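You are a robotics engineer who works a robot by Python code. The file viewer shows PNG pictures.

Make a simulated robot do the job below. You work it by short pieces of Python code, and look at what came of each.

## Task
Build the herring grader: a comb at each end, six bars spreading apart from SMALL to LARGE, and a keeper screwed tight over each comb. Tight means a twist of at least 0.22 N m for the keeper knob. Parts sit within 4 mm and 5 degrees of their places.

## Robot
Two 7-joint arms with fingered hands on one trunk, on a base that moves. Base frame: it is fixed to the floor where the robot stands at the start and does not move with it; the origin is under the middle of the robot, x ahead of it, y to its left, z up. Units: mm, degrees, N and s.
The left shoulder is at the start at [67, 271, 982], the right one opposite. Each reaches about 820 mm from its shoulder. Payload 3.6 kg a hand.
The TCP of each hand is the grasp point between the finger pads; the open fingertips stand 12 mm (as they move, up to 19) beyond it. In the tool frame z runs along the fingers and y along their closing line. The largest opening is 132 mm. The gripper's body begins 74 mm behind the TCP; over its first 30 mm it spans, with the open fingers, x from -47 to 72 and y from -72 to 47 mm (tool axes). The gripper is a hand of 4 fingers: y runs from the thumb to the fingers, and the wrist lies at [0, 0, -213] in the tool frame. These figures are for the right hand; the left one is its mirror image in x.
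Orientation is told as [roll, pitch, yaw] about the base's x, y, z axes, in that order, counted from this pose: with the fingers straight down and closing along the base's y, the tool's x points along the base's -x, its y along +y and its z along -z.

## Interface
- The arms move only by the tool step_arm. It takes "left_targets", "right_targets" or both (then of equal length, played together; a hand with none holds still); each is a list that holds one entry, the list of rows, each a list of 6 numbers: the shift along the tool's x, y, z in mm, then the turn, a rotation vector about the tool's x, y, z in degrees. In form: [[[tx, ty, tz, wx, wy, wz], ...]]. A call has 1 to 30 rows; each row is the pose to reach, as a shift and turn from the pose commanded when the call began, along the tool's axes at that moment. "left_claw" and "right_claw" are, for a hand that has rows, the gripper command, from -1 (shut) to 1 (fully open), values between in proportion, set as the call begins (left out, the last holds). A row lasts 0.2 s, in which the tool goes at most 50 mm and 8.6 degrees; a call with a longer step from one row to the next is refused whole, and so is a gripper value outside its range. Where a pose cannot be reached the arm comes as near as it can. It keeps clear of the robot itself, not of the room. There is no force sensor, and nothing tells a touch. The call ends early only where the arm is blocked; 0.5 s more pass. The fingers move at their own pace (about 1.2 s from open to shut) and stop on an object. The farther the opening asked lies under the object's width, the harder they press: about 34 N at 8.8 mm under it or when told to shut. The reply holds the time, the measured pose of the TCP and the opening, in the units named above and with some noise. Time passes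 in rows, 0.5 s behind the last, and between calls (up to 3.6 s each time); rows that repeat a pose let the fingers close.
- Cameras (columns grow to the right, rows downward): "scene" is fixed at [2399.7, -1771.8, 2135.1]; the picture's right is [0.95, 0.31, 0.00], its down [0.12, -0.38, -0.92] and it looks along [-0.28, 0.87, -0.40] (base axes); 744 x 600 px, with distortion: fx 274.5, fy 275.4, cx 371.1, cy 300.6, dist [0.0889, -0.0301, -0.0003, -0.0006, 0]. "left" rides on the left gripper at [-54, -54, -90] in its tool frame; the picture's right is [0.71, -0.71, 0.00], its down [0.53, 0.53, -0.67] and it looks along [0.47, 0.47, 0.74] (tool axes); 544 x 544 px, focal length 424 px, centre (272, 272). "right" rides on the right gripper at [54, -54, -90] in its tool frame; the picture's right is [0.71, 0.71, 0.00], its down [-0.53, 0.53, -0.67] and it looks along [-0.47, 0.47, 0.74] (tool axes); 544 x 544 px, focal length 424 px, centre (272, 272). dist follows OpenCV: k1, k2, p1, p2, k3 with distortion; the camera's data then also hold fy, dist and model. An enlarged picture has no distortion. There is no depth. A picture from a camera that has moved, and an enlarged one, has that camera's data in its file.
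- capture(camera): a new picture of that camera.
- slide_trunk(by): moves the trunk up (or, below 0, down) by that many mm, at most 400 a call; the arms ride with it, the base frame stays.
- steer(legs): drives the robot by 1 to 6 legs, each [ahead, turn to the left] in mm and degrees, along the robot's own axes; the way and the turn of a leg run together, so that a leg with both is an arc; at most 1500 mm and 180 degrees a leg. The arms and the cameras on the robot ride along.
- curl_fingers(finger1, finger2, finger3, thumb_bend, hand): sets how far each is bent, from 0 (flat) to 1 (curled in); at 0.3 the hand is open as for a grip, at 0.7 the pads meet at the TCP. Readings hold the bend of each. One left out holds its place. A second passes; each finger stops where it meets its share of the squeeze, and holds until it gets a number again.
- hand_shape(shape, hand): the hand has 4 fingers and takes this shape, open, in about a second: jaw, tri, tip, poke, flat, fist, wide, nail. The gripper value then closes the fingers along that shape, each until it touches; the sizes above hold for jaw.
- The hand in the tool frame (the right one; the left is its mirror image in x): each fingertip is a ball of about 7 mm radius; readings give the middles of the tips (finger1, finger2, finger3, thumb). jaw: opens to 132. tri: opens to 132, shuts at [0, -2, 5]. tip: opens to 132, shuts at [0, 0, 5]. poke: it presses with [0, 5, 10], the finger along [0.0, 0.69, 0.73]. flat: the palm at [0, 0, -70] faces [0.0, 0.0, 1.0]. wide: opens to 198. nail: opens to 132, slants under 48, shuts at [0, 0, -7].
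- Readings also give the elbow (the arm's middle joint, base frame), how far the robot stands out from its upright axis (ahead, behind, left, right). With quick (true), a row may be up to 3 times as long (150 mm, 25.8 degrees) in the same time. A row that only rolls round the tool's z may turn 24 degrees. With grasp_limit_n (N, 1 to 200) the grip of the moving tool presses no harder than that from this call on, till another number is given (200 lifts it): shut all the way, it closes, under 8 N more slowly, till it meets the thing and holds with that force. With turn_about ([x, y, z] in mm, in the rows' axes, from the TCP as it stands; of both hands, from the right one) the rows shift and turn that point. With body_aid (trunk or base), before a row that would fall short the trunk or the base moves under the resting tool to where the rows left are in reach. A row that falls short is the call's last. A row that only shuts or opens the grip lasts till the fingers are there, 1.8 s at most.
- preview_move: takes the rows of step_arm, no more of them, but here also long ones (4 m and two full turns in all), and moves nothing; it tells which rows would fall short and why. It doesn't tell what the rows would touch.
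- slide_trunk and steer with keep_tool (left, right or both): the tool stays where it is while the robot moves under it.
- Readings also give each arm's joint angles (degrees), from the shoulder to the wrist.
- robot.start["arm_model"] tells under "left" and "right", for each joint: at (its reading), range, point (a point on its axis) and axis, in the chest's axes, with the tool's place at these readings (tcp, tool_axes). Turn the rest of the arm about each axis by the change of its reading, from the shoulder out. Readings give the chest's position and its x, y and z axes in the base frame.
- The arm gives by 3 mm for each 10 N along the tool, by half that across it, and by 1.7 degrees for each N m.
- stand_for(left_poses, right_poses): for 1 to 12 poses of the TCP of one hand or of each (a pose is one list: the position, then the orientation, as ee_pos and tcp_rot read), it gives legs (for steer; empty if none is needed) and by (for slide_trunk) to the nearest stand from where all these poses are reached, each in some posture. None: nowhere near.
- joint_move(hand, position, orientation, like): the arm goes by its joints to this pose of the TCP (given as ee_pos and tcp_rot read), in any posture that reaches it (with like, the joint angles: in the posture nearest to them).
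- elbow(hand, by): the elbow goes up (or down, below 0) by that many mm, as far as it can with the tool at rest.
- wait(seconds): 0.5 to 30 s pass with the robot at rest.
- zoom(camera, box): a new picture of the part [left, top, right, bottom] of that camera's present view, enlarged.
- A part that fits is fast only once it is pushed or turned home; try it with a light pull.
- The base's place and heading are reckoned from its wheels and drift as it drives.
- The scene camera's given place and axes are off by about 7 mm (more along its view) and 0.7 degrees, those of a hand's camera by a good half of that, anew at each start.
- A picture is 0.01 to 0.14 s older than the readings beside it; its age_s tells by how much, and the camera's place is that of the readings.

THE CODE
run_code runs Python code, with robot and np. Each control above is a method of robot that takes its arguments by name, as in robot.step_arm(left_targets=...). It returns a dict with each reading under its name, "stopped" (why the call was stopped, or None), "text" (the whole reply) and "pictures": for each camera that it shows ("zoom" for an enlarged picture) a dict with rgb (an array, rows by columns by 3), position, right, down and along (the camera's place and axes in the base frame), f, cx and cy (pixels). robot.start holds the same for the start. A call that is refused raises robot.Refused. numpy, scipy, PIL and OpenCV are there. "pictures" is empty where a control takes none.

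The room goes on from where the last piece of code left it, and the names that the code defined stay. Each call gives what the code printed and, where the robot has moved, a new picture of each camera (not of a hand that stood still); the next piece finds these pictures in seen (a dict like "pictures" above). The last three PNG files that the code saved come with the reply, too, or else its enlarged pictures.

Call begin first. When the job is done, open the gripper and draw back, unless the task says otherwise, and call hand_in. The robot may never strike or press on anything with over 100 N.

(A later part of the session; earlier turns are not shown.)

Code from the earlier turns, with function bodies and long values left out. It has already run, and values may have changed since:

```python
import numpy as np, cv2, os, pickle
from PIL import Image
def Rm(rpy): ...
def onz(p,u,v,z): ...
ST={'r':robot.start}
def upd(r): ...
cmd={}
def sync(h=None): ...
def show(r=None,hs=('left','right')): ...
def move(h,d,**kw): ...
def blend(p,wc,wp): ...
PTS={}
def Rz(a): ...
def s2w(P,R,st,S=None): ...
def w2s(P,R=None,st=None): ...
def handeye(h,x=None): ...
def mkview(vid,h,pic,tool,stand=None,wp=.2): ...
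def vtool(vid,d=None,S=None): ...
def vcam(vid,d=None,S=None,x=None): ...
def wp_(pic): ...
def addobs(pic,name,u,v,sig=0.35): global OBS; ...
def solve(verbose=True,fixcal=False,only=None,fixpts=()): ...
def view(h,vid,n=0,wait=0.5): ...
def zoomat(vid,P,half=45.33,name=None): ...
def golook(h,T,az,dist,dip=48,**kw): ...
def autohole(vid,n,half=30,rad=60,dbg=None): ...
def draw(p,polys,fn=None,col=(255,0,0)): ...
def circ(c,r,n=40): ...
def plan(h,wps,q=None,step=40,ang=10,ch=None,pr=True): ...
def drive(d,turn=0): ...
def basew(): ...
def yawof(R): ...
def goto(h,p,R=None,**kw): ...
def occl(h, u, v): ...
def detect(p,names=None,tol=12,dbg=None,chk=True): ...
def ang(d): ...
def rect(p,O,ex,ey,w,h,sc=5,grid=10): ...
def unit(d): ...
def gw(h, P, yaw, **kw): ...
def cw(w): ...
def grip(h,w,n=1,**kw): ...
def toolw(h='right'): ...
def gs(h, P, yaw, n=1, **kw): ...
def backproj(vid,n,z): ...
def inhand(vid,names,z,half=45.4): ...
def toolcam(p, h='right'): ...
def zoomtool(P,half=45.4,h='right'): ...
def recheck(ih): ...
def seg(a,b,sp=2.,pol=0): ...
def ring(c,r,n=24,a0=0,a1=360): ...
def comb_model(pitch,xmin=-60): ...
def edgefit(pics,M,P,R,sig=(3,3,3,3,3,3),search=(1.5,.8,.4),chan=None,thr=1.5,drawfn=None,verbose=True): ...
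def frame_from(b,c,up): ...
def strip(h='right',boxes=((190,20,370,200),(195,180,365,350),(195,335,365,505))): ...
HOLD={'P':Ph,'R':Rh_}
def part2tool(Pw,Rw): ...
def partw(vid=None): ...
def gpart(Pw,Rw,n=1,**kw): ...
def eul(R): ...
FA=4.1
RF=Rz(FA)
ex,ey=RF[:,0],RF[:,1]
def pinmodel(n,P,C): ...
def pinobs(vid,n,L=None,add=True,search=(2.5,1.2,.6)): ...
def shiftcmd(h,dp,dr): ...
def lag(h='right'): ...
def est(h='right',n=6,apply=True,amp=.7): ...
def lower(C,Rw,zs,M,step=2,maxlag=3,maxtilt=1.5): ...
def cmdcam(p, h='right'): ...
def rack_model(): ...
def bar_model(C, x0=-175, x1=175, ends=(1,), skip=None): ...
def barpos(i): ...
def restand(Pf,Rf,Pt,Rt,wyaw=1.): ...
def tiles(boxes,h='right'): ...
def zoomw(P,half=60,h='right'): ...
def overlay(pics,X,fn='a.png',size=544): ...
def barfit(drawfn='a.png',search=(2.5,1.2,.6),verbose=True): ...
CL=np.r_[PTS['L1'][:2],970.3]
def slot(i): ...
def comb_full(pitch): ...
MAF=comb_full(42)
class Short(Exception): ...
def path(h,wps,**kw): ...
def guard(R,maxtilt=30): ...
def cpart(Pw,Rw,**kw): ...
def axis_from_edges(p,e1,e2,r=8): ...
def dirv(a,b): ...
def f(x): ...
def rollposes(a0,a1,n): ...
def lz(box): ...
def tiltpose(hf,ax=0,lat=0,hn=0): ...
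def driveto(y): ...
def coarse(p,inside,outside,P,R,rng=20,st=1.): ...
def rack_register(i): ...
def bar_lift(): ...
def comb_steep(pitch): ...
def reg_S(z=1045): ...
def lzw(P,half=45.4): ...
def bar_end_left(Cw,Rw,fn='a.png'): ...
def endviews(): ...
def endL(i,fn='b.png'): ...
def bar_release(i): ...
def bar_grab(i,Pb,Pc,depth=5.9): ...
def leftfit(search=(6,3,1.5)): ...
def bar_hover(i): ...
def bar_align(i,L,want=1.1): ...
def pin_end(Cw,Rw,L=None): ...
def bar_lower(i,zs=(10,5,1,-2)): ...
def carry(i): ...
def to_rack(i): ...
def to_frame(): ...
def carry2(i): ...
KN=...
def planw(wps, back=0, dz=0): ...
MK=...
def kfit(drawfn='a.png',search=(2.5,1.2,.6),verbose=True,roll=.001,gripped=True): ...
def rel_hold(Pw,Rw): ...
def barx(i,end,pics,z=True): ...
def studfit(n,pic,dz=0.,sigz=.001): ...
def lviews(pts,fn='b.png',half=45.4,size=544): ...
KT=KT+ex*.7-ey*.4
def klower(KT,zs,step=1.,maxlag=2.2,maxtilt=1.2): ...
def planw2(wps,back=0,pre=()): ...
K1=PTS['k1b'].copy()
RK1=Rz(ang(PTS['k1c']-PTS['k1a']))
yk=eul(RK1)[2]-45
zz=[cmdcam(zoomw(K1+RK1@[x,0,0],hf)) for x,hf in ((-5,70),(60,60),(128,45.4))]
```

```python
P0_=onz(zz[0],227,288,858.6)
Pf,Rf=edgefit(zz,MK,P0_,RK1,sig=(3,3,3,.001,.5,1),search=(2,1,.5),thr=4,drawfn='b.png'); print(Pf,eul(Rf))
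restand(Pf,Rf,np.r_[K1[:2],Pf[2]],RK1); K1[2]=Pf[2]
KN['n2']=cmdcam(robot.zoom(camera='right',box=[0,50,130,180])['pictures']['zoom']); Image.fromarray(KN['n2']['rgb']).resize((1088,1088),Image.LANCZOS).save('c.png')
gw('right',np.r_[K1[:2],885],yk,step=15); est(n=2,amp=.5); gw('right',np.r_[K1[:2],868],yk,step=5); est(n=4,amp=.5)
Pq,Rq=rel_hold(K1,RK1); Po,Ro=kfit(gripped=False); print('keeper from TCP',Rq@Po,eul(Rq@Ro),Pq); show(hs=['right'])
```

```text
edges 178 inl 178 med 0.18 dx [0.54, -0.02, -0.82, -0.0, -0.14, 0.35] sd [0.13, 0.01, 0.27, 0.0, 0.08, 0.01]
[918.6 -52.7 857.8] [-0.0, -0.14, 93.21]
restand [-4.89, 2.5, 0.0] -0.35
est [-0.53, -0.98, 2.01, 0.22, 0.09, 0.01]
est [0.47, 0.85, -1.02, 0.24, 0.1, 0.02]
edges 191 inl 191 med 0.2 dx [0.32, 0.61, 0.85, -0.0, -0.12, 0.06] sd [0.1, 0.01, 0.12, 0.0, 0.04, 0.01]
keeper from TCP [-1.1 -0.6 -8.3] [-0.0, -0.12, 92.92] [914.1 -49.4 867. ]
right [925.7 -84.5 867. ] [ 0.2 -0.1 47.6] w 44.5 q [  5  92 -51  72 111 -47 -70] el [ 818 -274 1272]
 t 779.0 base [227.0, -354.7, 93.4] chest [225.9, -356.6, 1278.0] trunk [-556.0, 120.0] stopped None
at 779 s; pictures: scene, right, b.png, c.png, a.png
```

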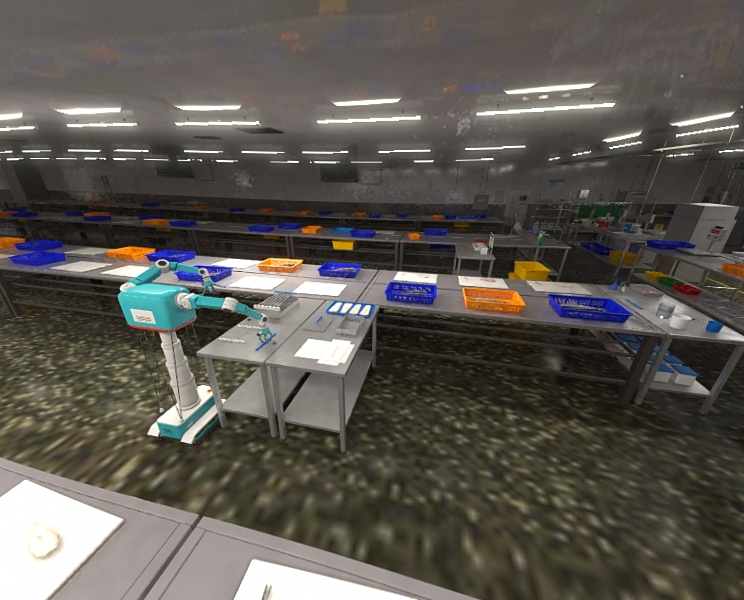

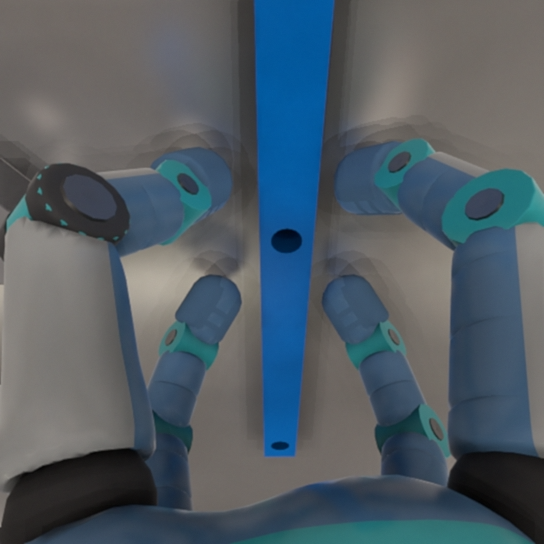

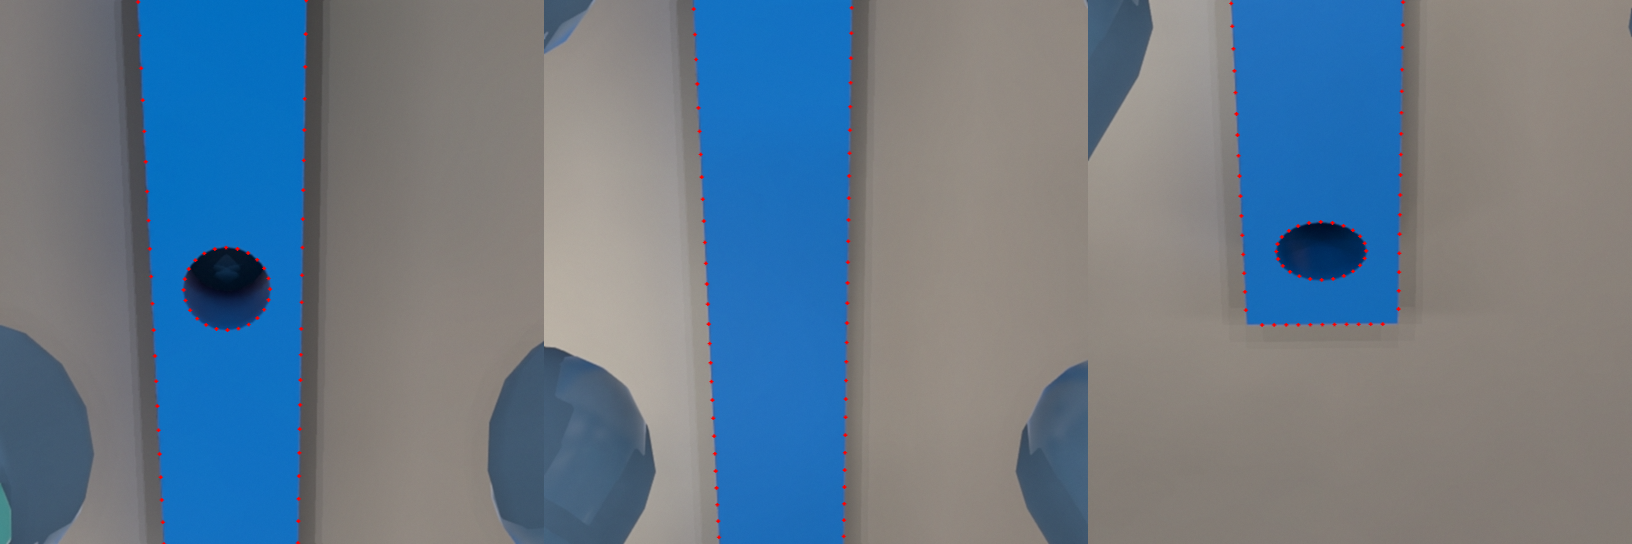

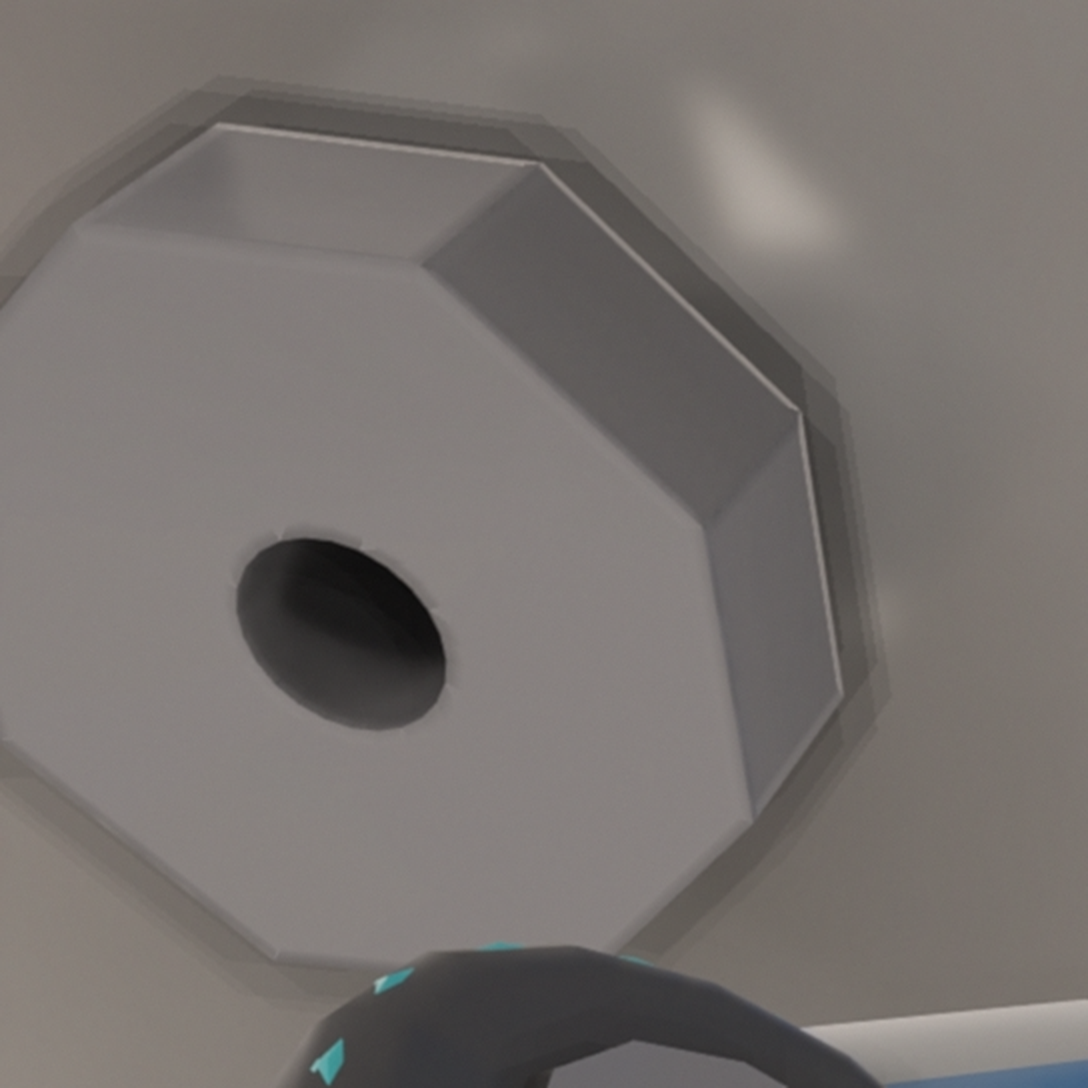

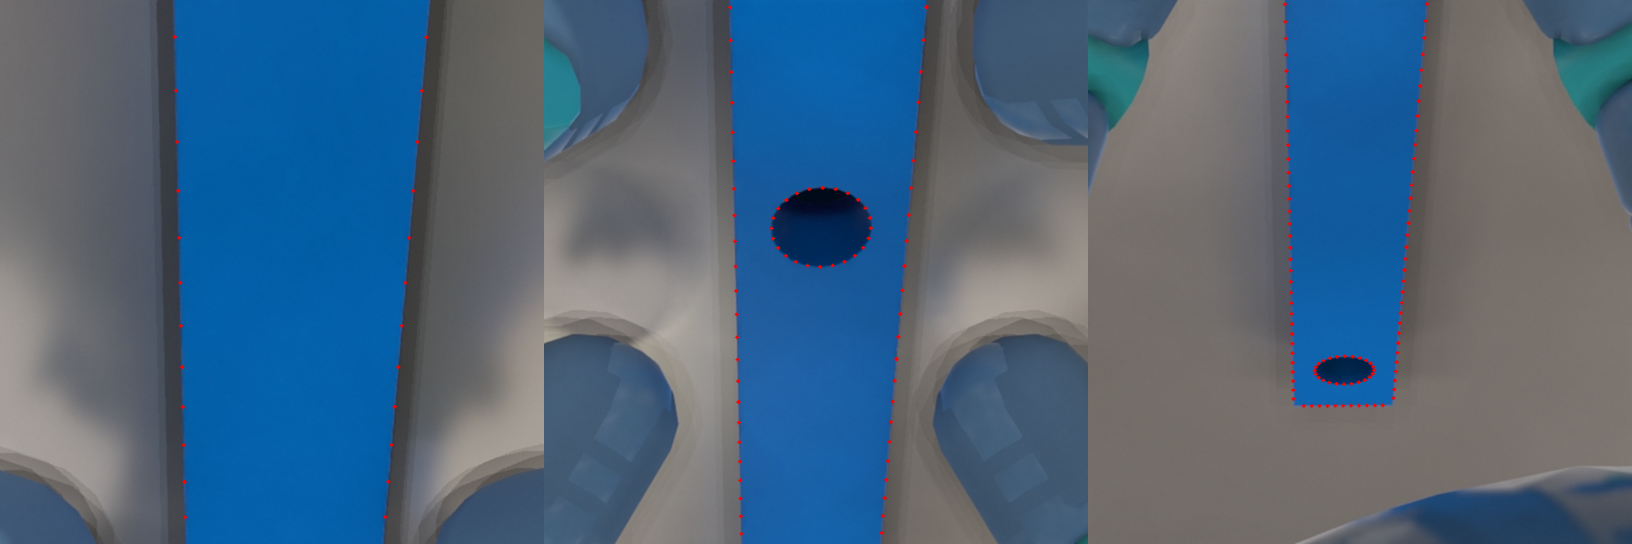

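```python
HOLD['P'],HOLD['R']=Po,Ro
move('right',[-.6,-.3,0]); grip('right',34,2); last=99
for k in range(6):
    dz=-2.5 if k==0 else -1.2
    move('right',[0,0,dz],step=1.5); HOLD['P']=HOLD['P']+[0,0,dz]
    HOLD['P'],HOLD['R']=kfit(None,verbose=False); Rq=toolw()[1]
    print(round(cmd['right'][0][2],1),(Rq@HOLD['P']).round(1),lag().round(1),ST['r']['right_gripper_width'])
    if HOLD['P'][2]<2.8 or (HOLD['P'][2]<4.3 and last-HOLD['P'][2]<.4): break
    last=HOLD['P'][2]
assert HOLD['P'][2]<4.3
grip('right',0,3,grasp_limit_n=20)
HOLD['P'],HOLD['R']=kfit(None); print(HOLD['P'],lag().round(1))
move('right',[0,0,8],step=2); HOLD['P'],HOLD['R']=kfit(None); print(HOLD['P'],eul(partw()[1]))
move('right',[0,0,20],step=5); HOLD['P'],HOLD['R']=kfit(); print(HOLD['P'],eul(partw()[1])); show(hs=['right'])
```

```text
w 34.2 tips [[19.4, 0.5, 4.3], [0.2, 19.4, 4.3], [-19.7, -0.3, 4.3], [-0.2, -20.5, 3.4]] bend [0.63, 0.63, 0.63, 0.6]
864.5 [-0.2 -0.4 -5.8] [ 0.3 -1.   0.1 -0.  -0.   0. ] 35.0
863.3 [ 0.8 -0.7 -4. ] [-0.2 -1.2  0.3 -0.  -0.   0. ] 35.0
862.1 [ 0.3 -0.8 -3.7] [ 0.1 -1.2  1.3  0.  -0.1  0. ] 35.0
w 24.8 tips [[17.2, 0.0, 4.4], [0.5, 16.9, 3.5], [-17.3, 0.3, 3.7], [-0.1, -16.0, 4.1]] bend [0.65, 0.64, 0.64, 0.63]
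edges 159 inl 159 med 0.21 dx [-0.01, 0.36, 0.94, -0.0, 0.15, 0.14] sd [0.11, 0.01, 0.13, 0.0, 0.04, 0.01]
[ 0.6 -0.5  2.8] [-0.2 -0.4  0.6 -0.  -0.   0. ]
edges 159 inl 159 med 0.28 dx [0.1, 0.0, -0.08, -0.0, 0.08, 0.02] sd [0.11, 0.01, 0.13, 0.0, 0.04, 0.01]
[ 0.6 -0.5  2.9] [-0.02, 0.19, 93.1]
edges 159 inl 159 med 0.29 dx [0.12, -0.01, -0.12, -0.0, 0.0, 0.04] sd [0.11, 0.01, 0.13, 0.0, 0.04, 0.01]
[ 0.5 -0.4  3. ] [-0.02, 0.19, 93.14]
right [924.2 -84.3 891.7] [ 0.2 -0.1 47.6] w 24.7 q [  4  96 -50  76 113 -47 -70] el [ 817 -278 1294]
 t 786.6 base [227.0, -354.7, 93.4] chest [226.0, -356.5, 1278.0] trunk [-556.0, 120.0] stopped None
at 787 s; pictures: scene, right, a.png
```

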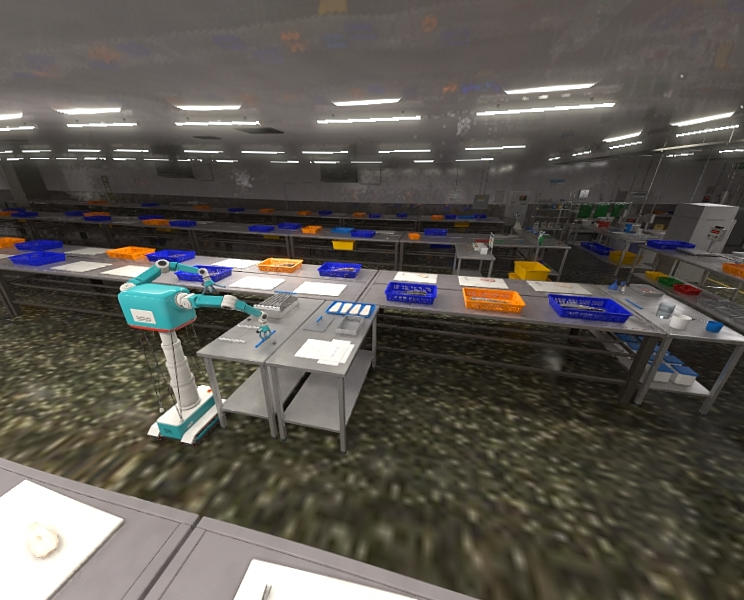

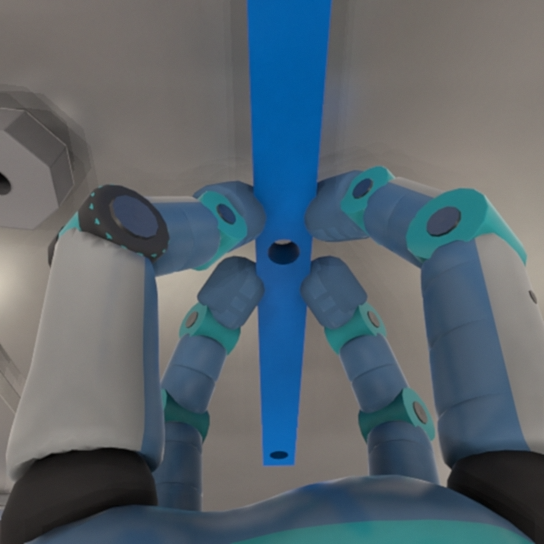

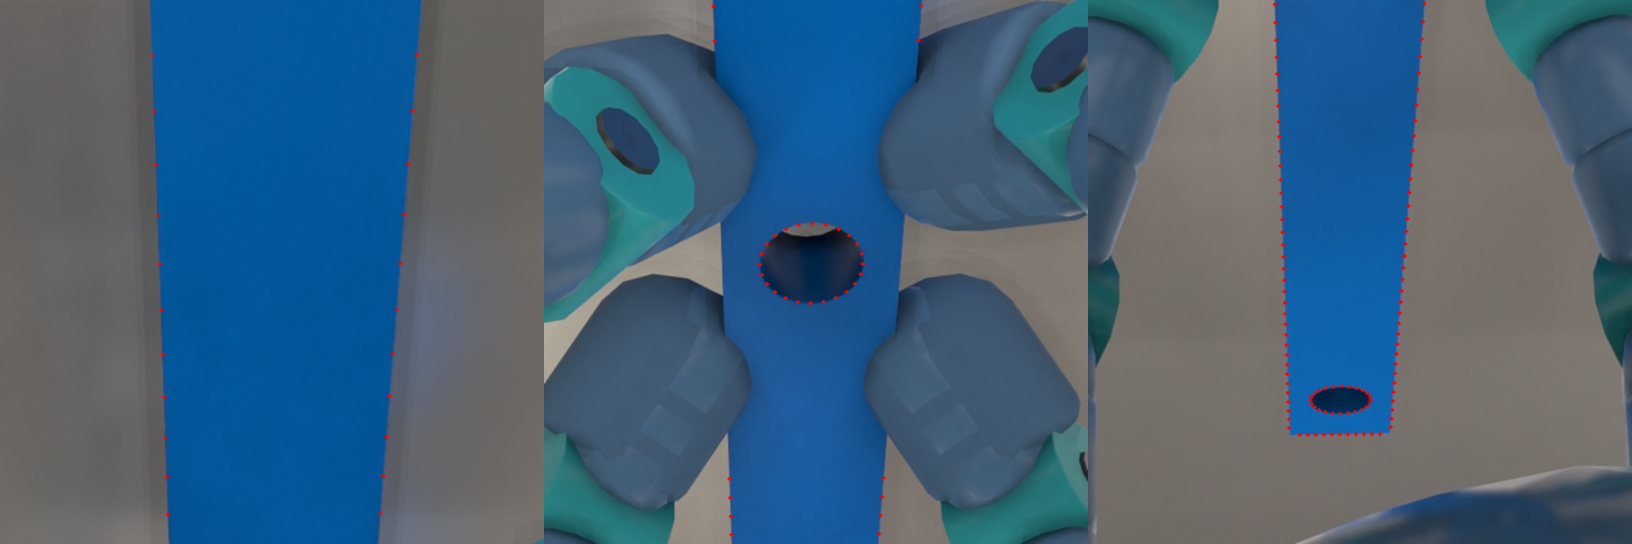

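```python
move('right',[0,0,160],step=20); cpart([720,130,1050],Rz(40),step=25,ang=5); driveto(-180); upd(robot.wait(seconds=2)); sync()
HOLD['P'],HOLD['R']=kfit(None); print(HOLD['P'])
cpart(np.r_[CL[:2],1045]-ey*30,RF,step=25,ang=5); cpart(np.r_[CL[:2],1020]-ey*30+ex*20,RF,step=10); est(n=4,amp=.5)
zs1=[cmdcam(zoomw(CL+RF@[x,0,z],hf)) for x,z,hf in ((-25,0,90),(0,12,70),(128,5,70))]
X=np.vstack([MAF[:,:3]@RF.T+CL]+[pinmodel(n,PTS[n],zs1[0]['position'])[:,:3]+PTS[n] for n in ('L1','L2')])
overlay(zs1,X); show()
```

```text
stand 33 [216.9, -213.5, 93.0] None
(array([ 206.1, -182.6]), np.float64(93.33), np.float64(263.0))
edges 159 inl 159 med 0.26 dx [-0.01, -0.05, -0.08, -0.0, -0.24, 0.15] sd [0.11, 0.01, 0.12, 0.0, 0.04, 0.01]
[ 0.4 -0.4  3.1]
est [-0.6, 1.1, -0.71, 0.03, 0.05, 0.08]
left [ 265.7  258.1 1150. ] [  16.6   15.9 -139.4] w 195.3 q [ 114   24 -104   73  -38   55   89] el [ -41  104 1427]
right [ 662.5  304.  1022.6] [  0.2   0.  -41.5] w 24.4 q [ 46  65 -37  80  76 -95  63] el [ 740   22 1221]
 t 801.7 base [216.9, -213.5, 93.0] chest [218.8, -211.6, 1278.2] trunk [-556.0, 120.0] stopped None
at 802 s; pictures: scene, right, left, a.png
```

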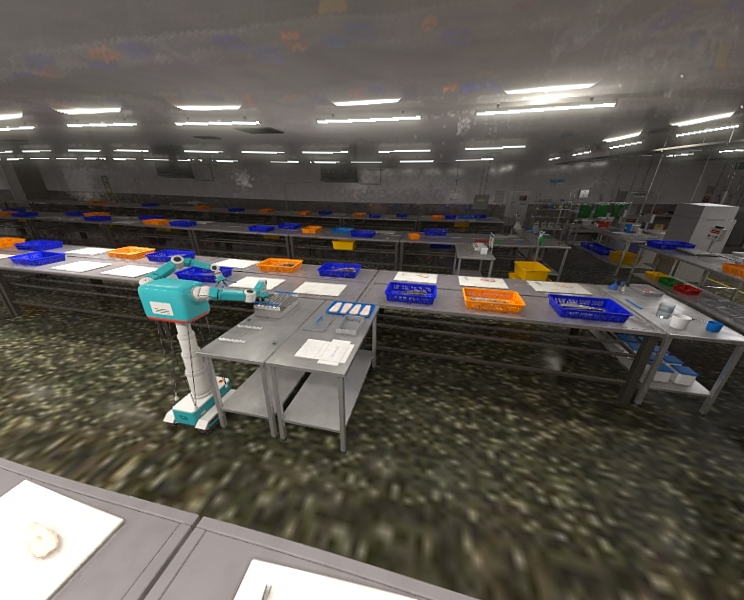

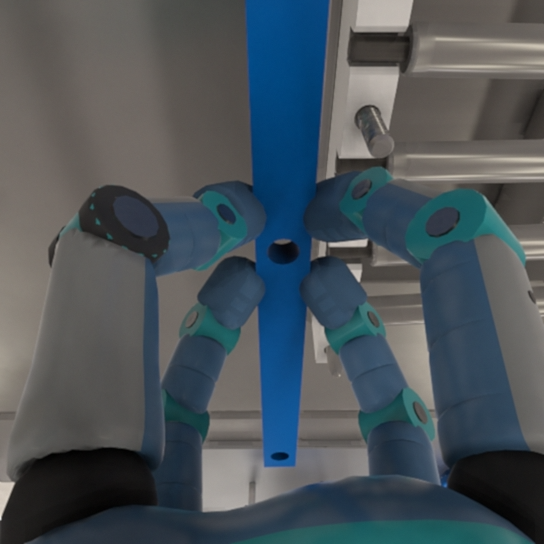

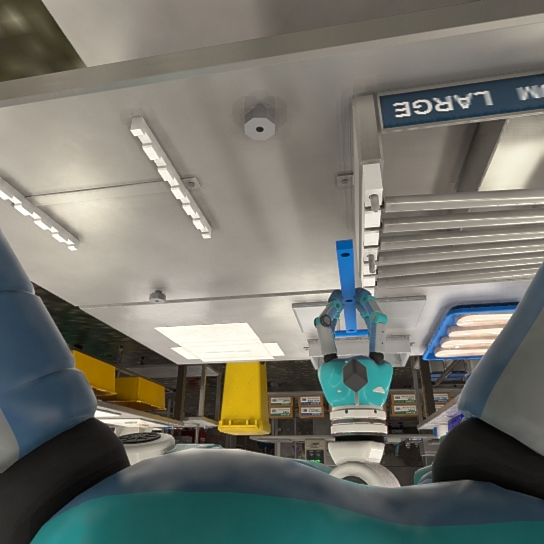

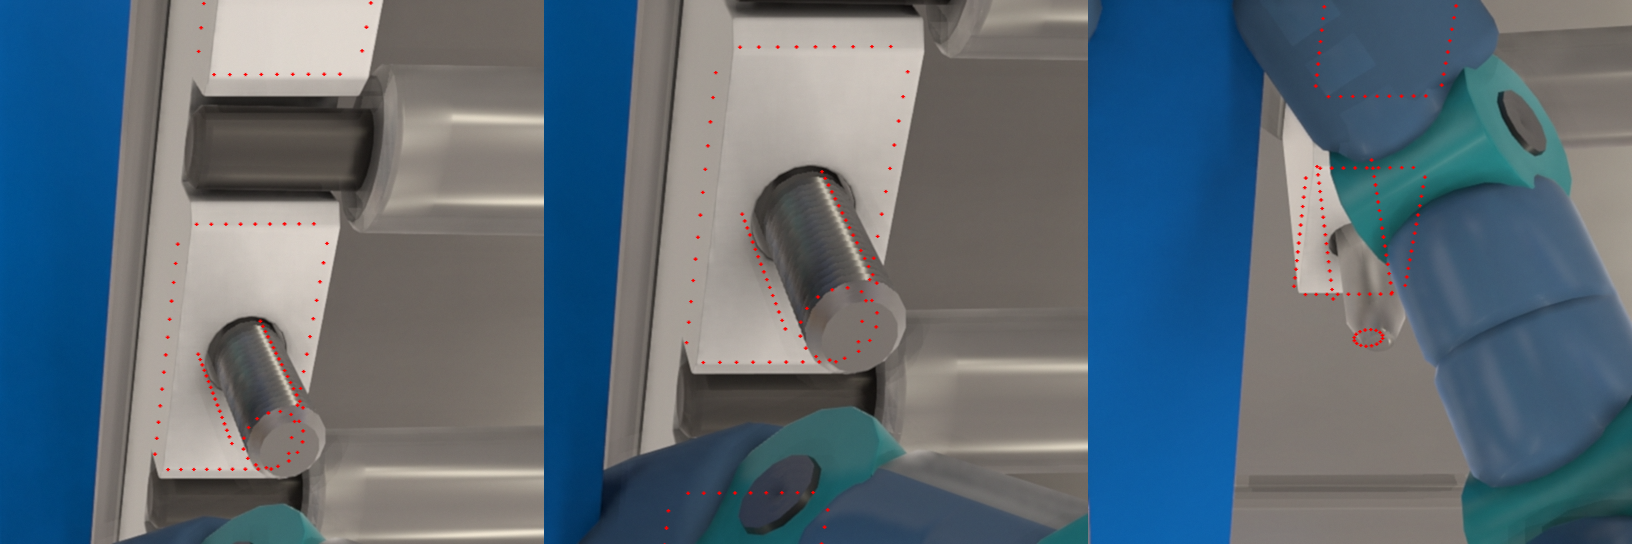

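```python
cpart(np.r_[CL[:2],1010]-ey*23+ex*26,RF,step=6); est(n=4,amp=.5)
pa=cmdcam(zoomw(CL+RF@[-21,28,-5],70)); pb=cmdcam(zoomw(PTS['L1']+ey*1.3,45.4)); pc=cmdcam(zoomw(PTS['L2']-[0,0,8],45.4))
d2,X2=barx(2,'L',[pa]); 
def studfit(n,pic,dz=0.,sigz=.001,d0=(0,0)):
    M=np.array(ring([0,0,0],3,32)); 
    Pf,Rf=edgefit([pic],M,PTS[n]+RF@[d0[0],d0[1],dz],RF,sig=(3,3,sigz,.001,.001,.001),search=(1.,.6,.3),thr=1.,drawfn=None,verbose=False)
    return RF.T@(Pf-PTS[n]),M[:,:3]@Rf.T+Pf
ds,Xs=studfit('L1',pb,dz=d2[2],d0=(1,1.5)); print('bar2',d2.round(2),'stud',ds.round(2))
M2=pinmodel('L2',PTS['L2'],pc['position']); M2=M2[M2[:,2]>-15]
Pp,_=edgefit([pc],M2,PTS['L2']+RF@[ds[0],.8,d2[2]],np.eye(3),sig=(2,2,.001,.001,.001,.001),search=(1.2,.6),thr=.7,drawfn=None); print('far pin',(RF.T@(Pp-PTS['L2'])).round(2))
overlay([pa,pb,pc],np.vstack([X2,Xs,M2[:,:3]+Pp]))
```

```text
est [0.28, -1.2, 0.71, 0.05, 0.08, 0.06]
bar2 [-1.3  0.  -2. ] stud [ 1.1  1.7 -2. ]
edges 26 inl 17 med 0.38 dx [2.27, 0.14, 0.0, 0.0, -0.0, -0.0] sd [0.08, 0.03, 0.0, 0.0, 0.0, 0.0]
far pin [ 3.4  0.8 -2. ]
at 806 s; pictures: scene, right, a.png
```

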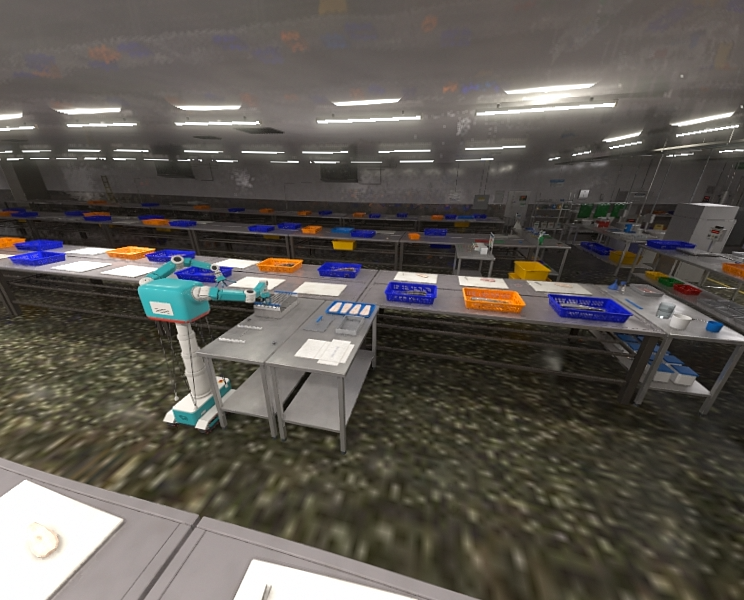

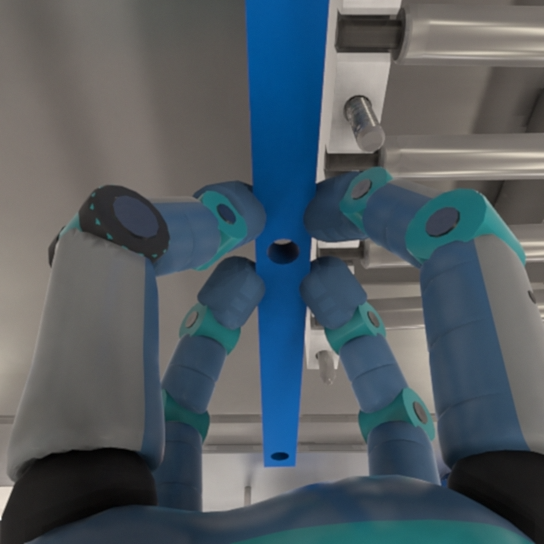

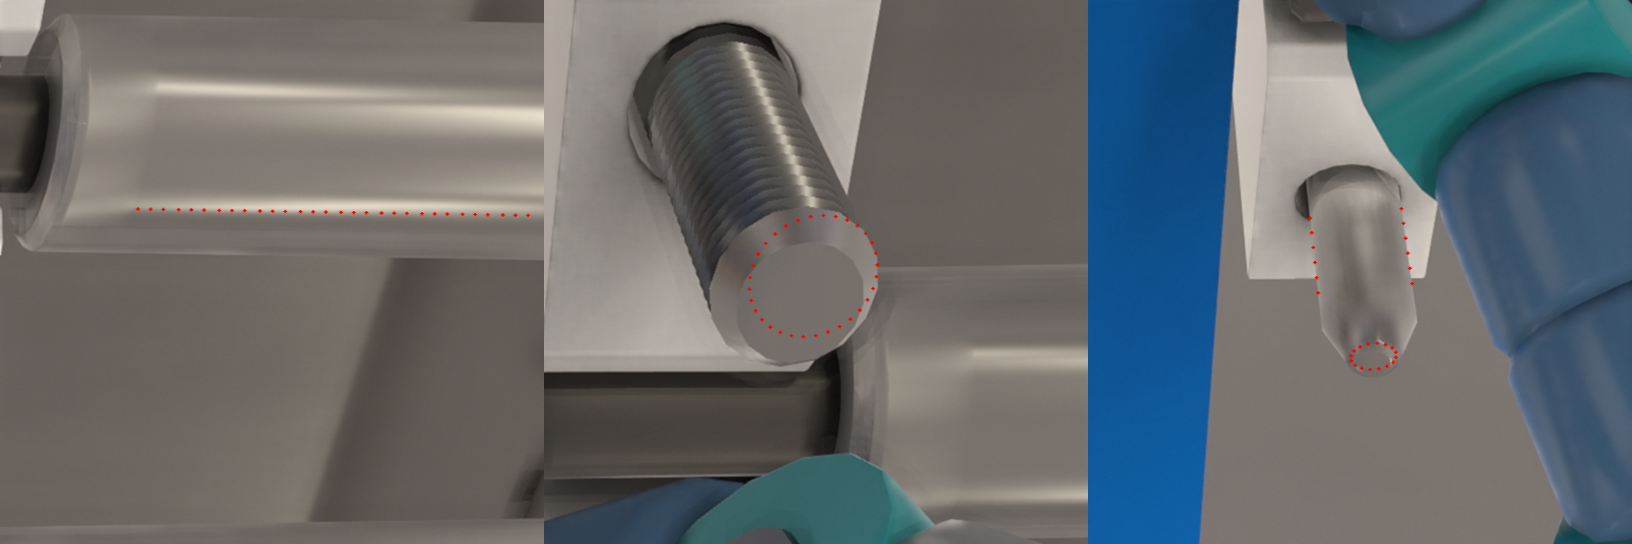

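```python
def barx(i,end,pics,z=True,d0=(0,0,-1.7),search=(2.5,1.2,.6)):
    Cs,Rs=slot(i); C=Rs.T@(pics[0]['position']-Cs); sg=1 if end=='S' else -1
    M=bar_model(C,*sorted((sg*140,sg*172)),ends=()); M=np.vstack([M,M+[1,0,0,0,0,0],M+[2,0,0,0,0,0]])
    Pf,Rf=edgefit(pics,M,Cs+RF@np.array(d0,float),Rs,sig=(.001,3,3 if z else .001,.001,.001,.001),search=search,thr=1.2,drawfn=None,verbose=False)
    return RF.T@(Pf-Cs),M[:,:3]@Rf.T+Pf
d2,X2=barx(2,'L',[pa],d0=(1.3,0,-1.2),search=(.7,.5,.3)); print(d2)
for dz in (-2,-1,0): print(dz,(RF.T@(onz(pb,262,290,PTS['L1'][2]+dz)-PTS['L1'])).round(2).tolist(),(RF.T@(onz(pc,285,357,PTS['L2'][2]+dz)-PTS['L2'])).round(2).tolist())
Ps=onz(pb,262,290,PTS['L1'][2]-1.2)
overlay([pa,pb,pc],np.vstack([X2,np.array(ring(Ps,2.8,24))[:,:3]]))
```

```text
[ 2.  -0.  -2.1]
-2 [1.78, 1.49, -2.0] [3.49, 0.74, -2.0]
-1 [1.32, 1.23, -1.0] [1.99, 0.5, -1.0]
0 [0.87, 0.98, 0.0] [0.49, 0.26, 0.0]
at 806 s; pictures: a.png
```

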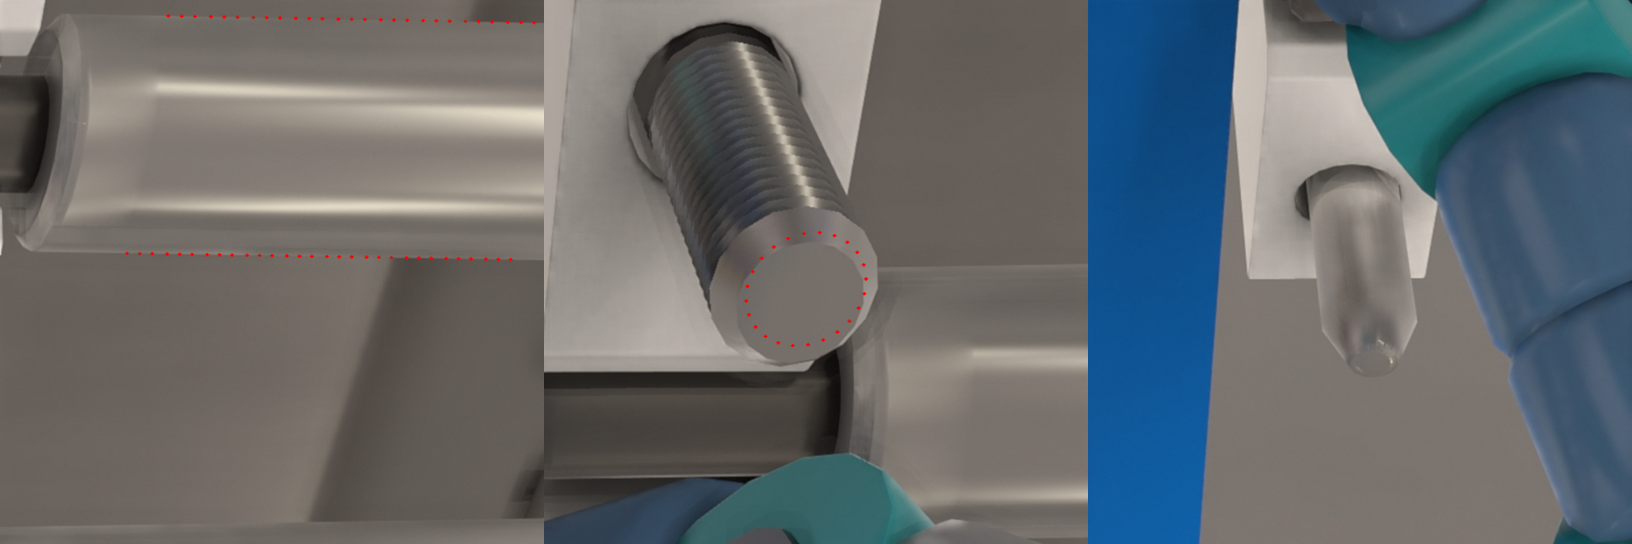

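```python
Ps=onz(pb,257,301,PTS['L1'][2]-1.6); print(RF.T@(Ps-PTS['L1']))
restand(np.r_[Ps[:2],PTS['L1'][2]],Rz(FA-.22),PTS['L1'],RF)
KT=np.r_[PTS['L1'][:2],0]
cpart(KT+[0,0,1008],RF,step=8); cpart(KT+[0,0,1003.5],RF,step=2); est(n=4,amp=.4); cpart(KT+[0,0,1003],RF)
HOLD['P'],HOLD['R']=kfit(None); print(HOLD['P'])
pa=cmdcam(zoomw(CL+RF@[-21,30,-5],60)); d2,X2=barx(2,'L',[pa],d0=(0,0,-2),search=(1.2,.6,.3)); print('bar2',d2.round(2))
sync('left'); zl=lviews([PTS['L0']+[0,0,4],PTS['L1']+[0,0,0]],size=816); overlay([pa],X2)
```

```text
[ 2.1  1.2 -1.6]
restand [-2.05, -1.39, 0.0] 0.22
est [0.05, 0.32, -0.53, -0.05, -0.27, -0.13]
edges 158 inl 158 med 0.34 dx [-0.01, -0.07, -0.16, -0.0, -0.4, 0.08] sd [0.11, 0.01, 0.13, 0.0, 0.04, 0.01]
[ 0.4 -0.5  3.2]
bar2 [-0.3  0.  -2.7]
at 812 s; pictures: scene, right, b.png, a.png
```

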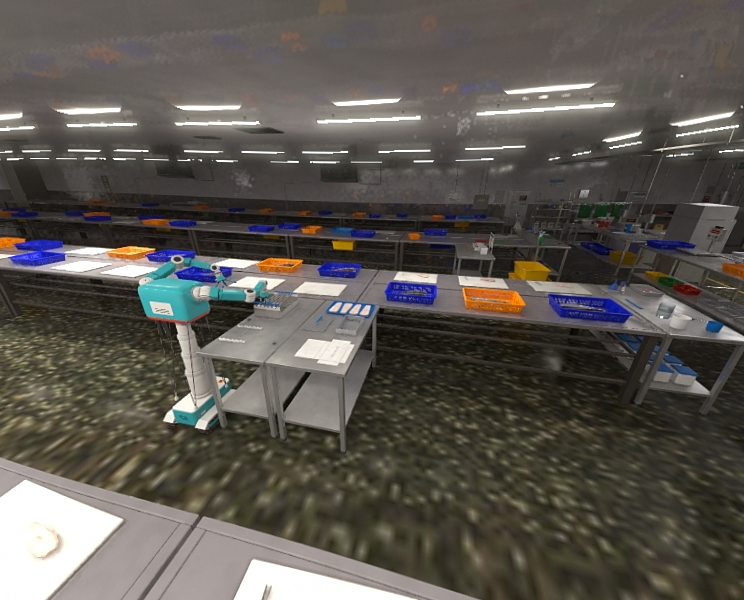

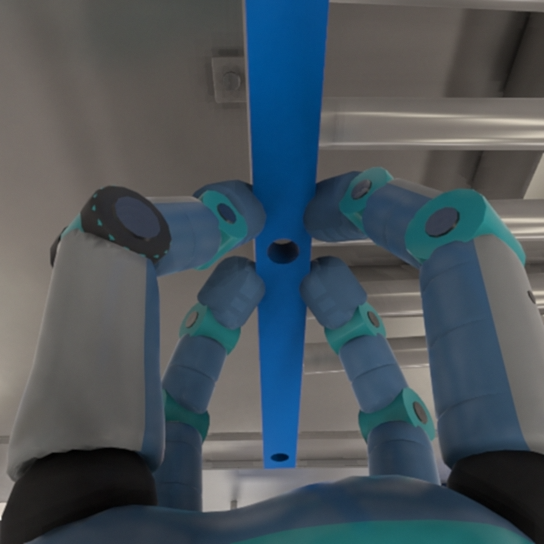

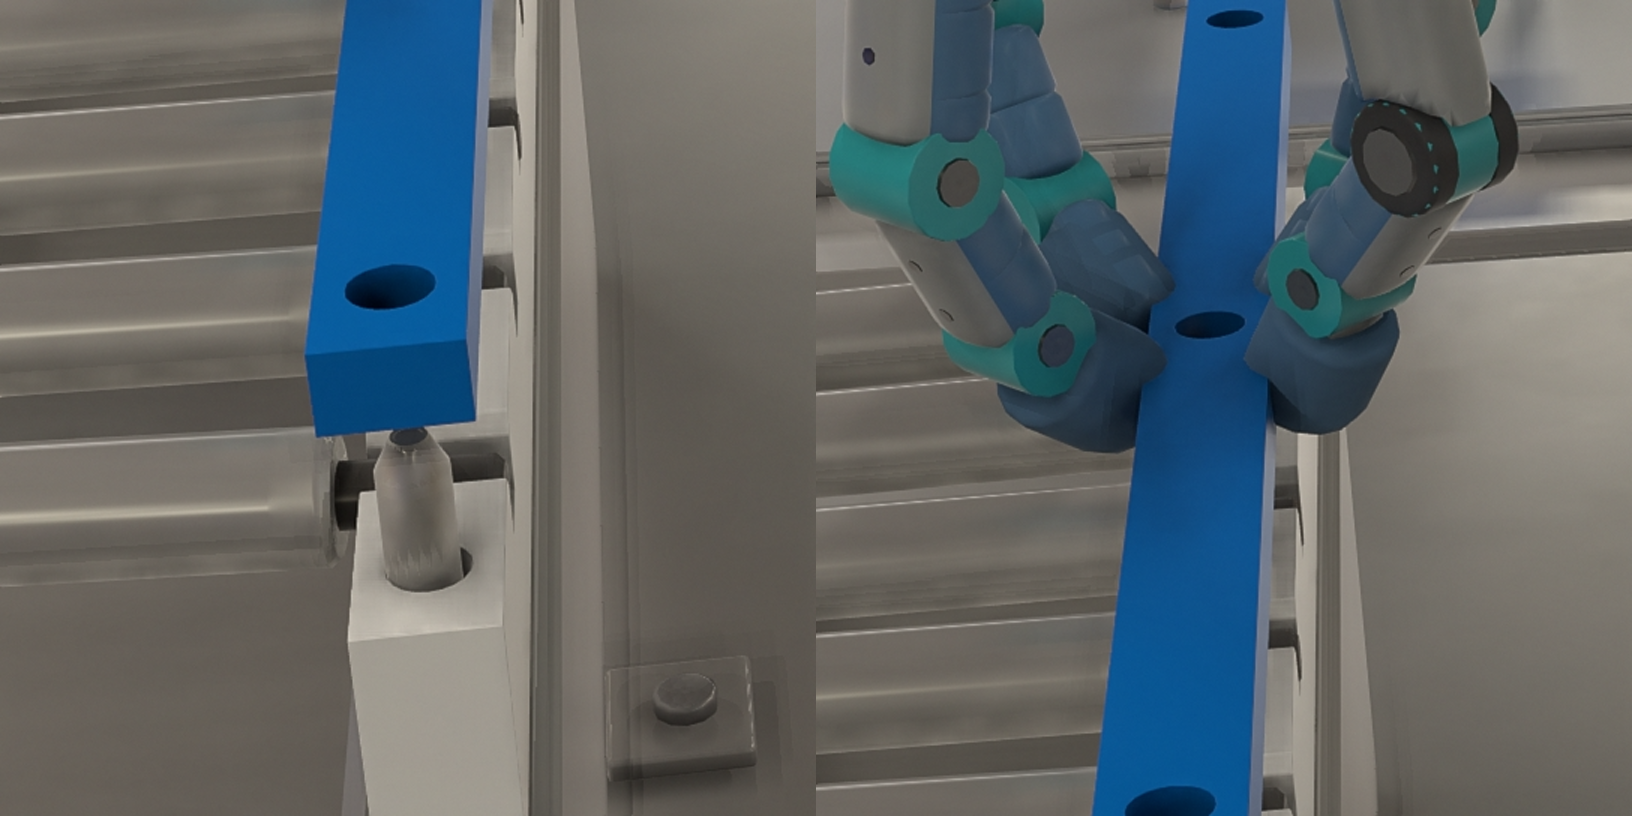

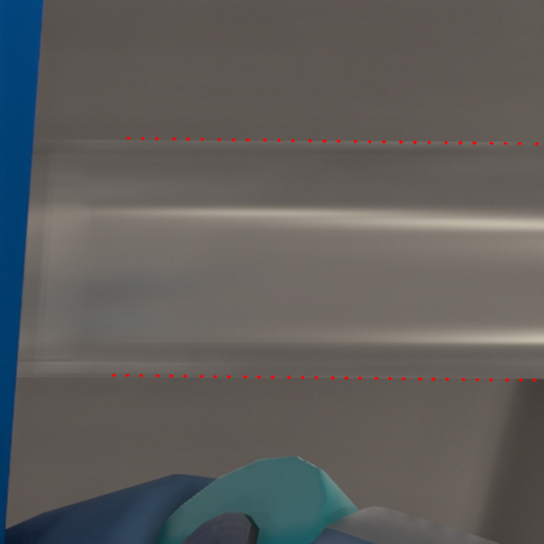

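```python
KT=KT-ex*.4
ok=klower(KT,(1001,998.5,996,993)); print(ok)
if ok: ok=klower(KT,(989,985,982.5,981,980),step=1.3); print(ok)
zl=lviews([PTS['L0']+[0,0,-4],PTS['L1']+[0,0,-4]],size=816)
```

```text
1001 lag [-0.8, -0.1, 0.8, 0.1, 0.3, -0.1] in hand [0.0, -0.0, 0.0, -0.0, -0.0, -0.0]
998.5 lag [-1.3, -0.6, -0.4, 0.0, 0.2, -0.2] in hand [0.1, 0.0, 0.0, -0.0, 0.2, 0.0]
996 lag [-0.1, -0.5, -1.2, 0.0, 0.5, -0.1] in hand [0.0, 0.0, 0.1, -0.0, 0.2, 0.0]
993 lag [0.7, 0.8, 1.2, 0.0, 0.5, -0.1] in hand [0.0, 0.0, 0.1, -0.0, 0.2, 0.0]
True
989 lag [-0.2, -0.2, 0.7, 0.0, 0.5, -0.1] in hand [-0.0, 0.0, 0.1, -0.0, 0.3, 0.1]
985 lag [-0.4, 1.4, 0.2, 0.0, 0.5, -0.1] in hand [-0.0, -0.0, 0.1, -0.0, 0.2, 0.1]
982.5 lag [-1.4, -0.6, -0.2, 0.0, 0.5, -0.1] in hand [-0.0, -0.1, 0.1, -0.0, 0.2, 0.1]
981 lag [-1.4, 0.3, 0.6, 0.1, 0.4, -0.1] in hand [-0.0, -0.1, 0.1, -0.0, 0.1, 0.1]
980 lag [-1.3, 0.0, -0.0, 0.2, 0.3, -0.2] in hand [-0.0, -0.1, 0.1, -0.0, 0.1, 0.1]
True
at 821 s; pictures: scene, right, a.png, b.png
```

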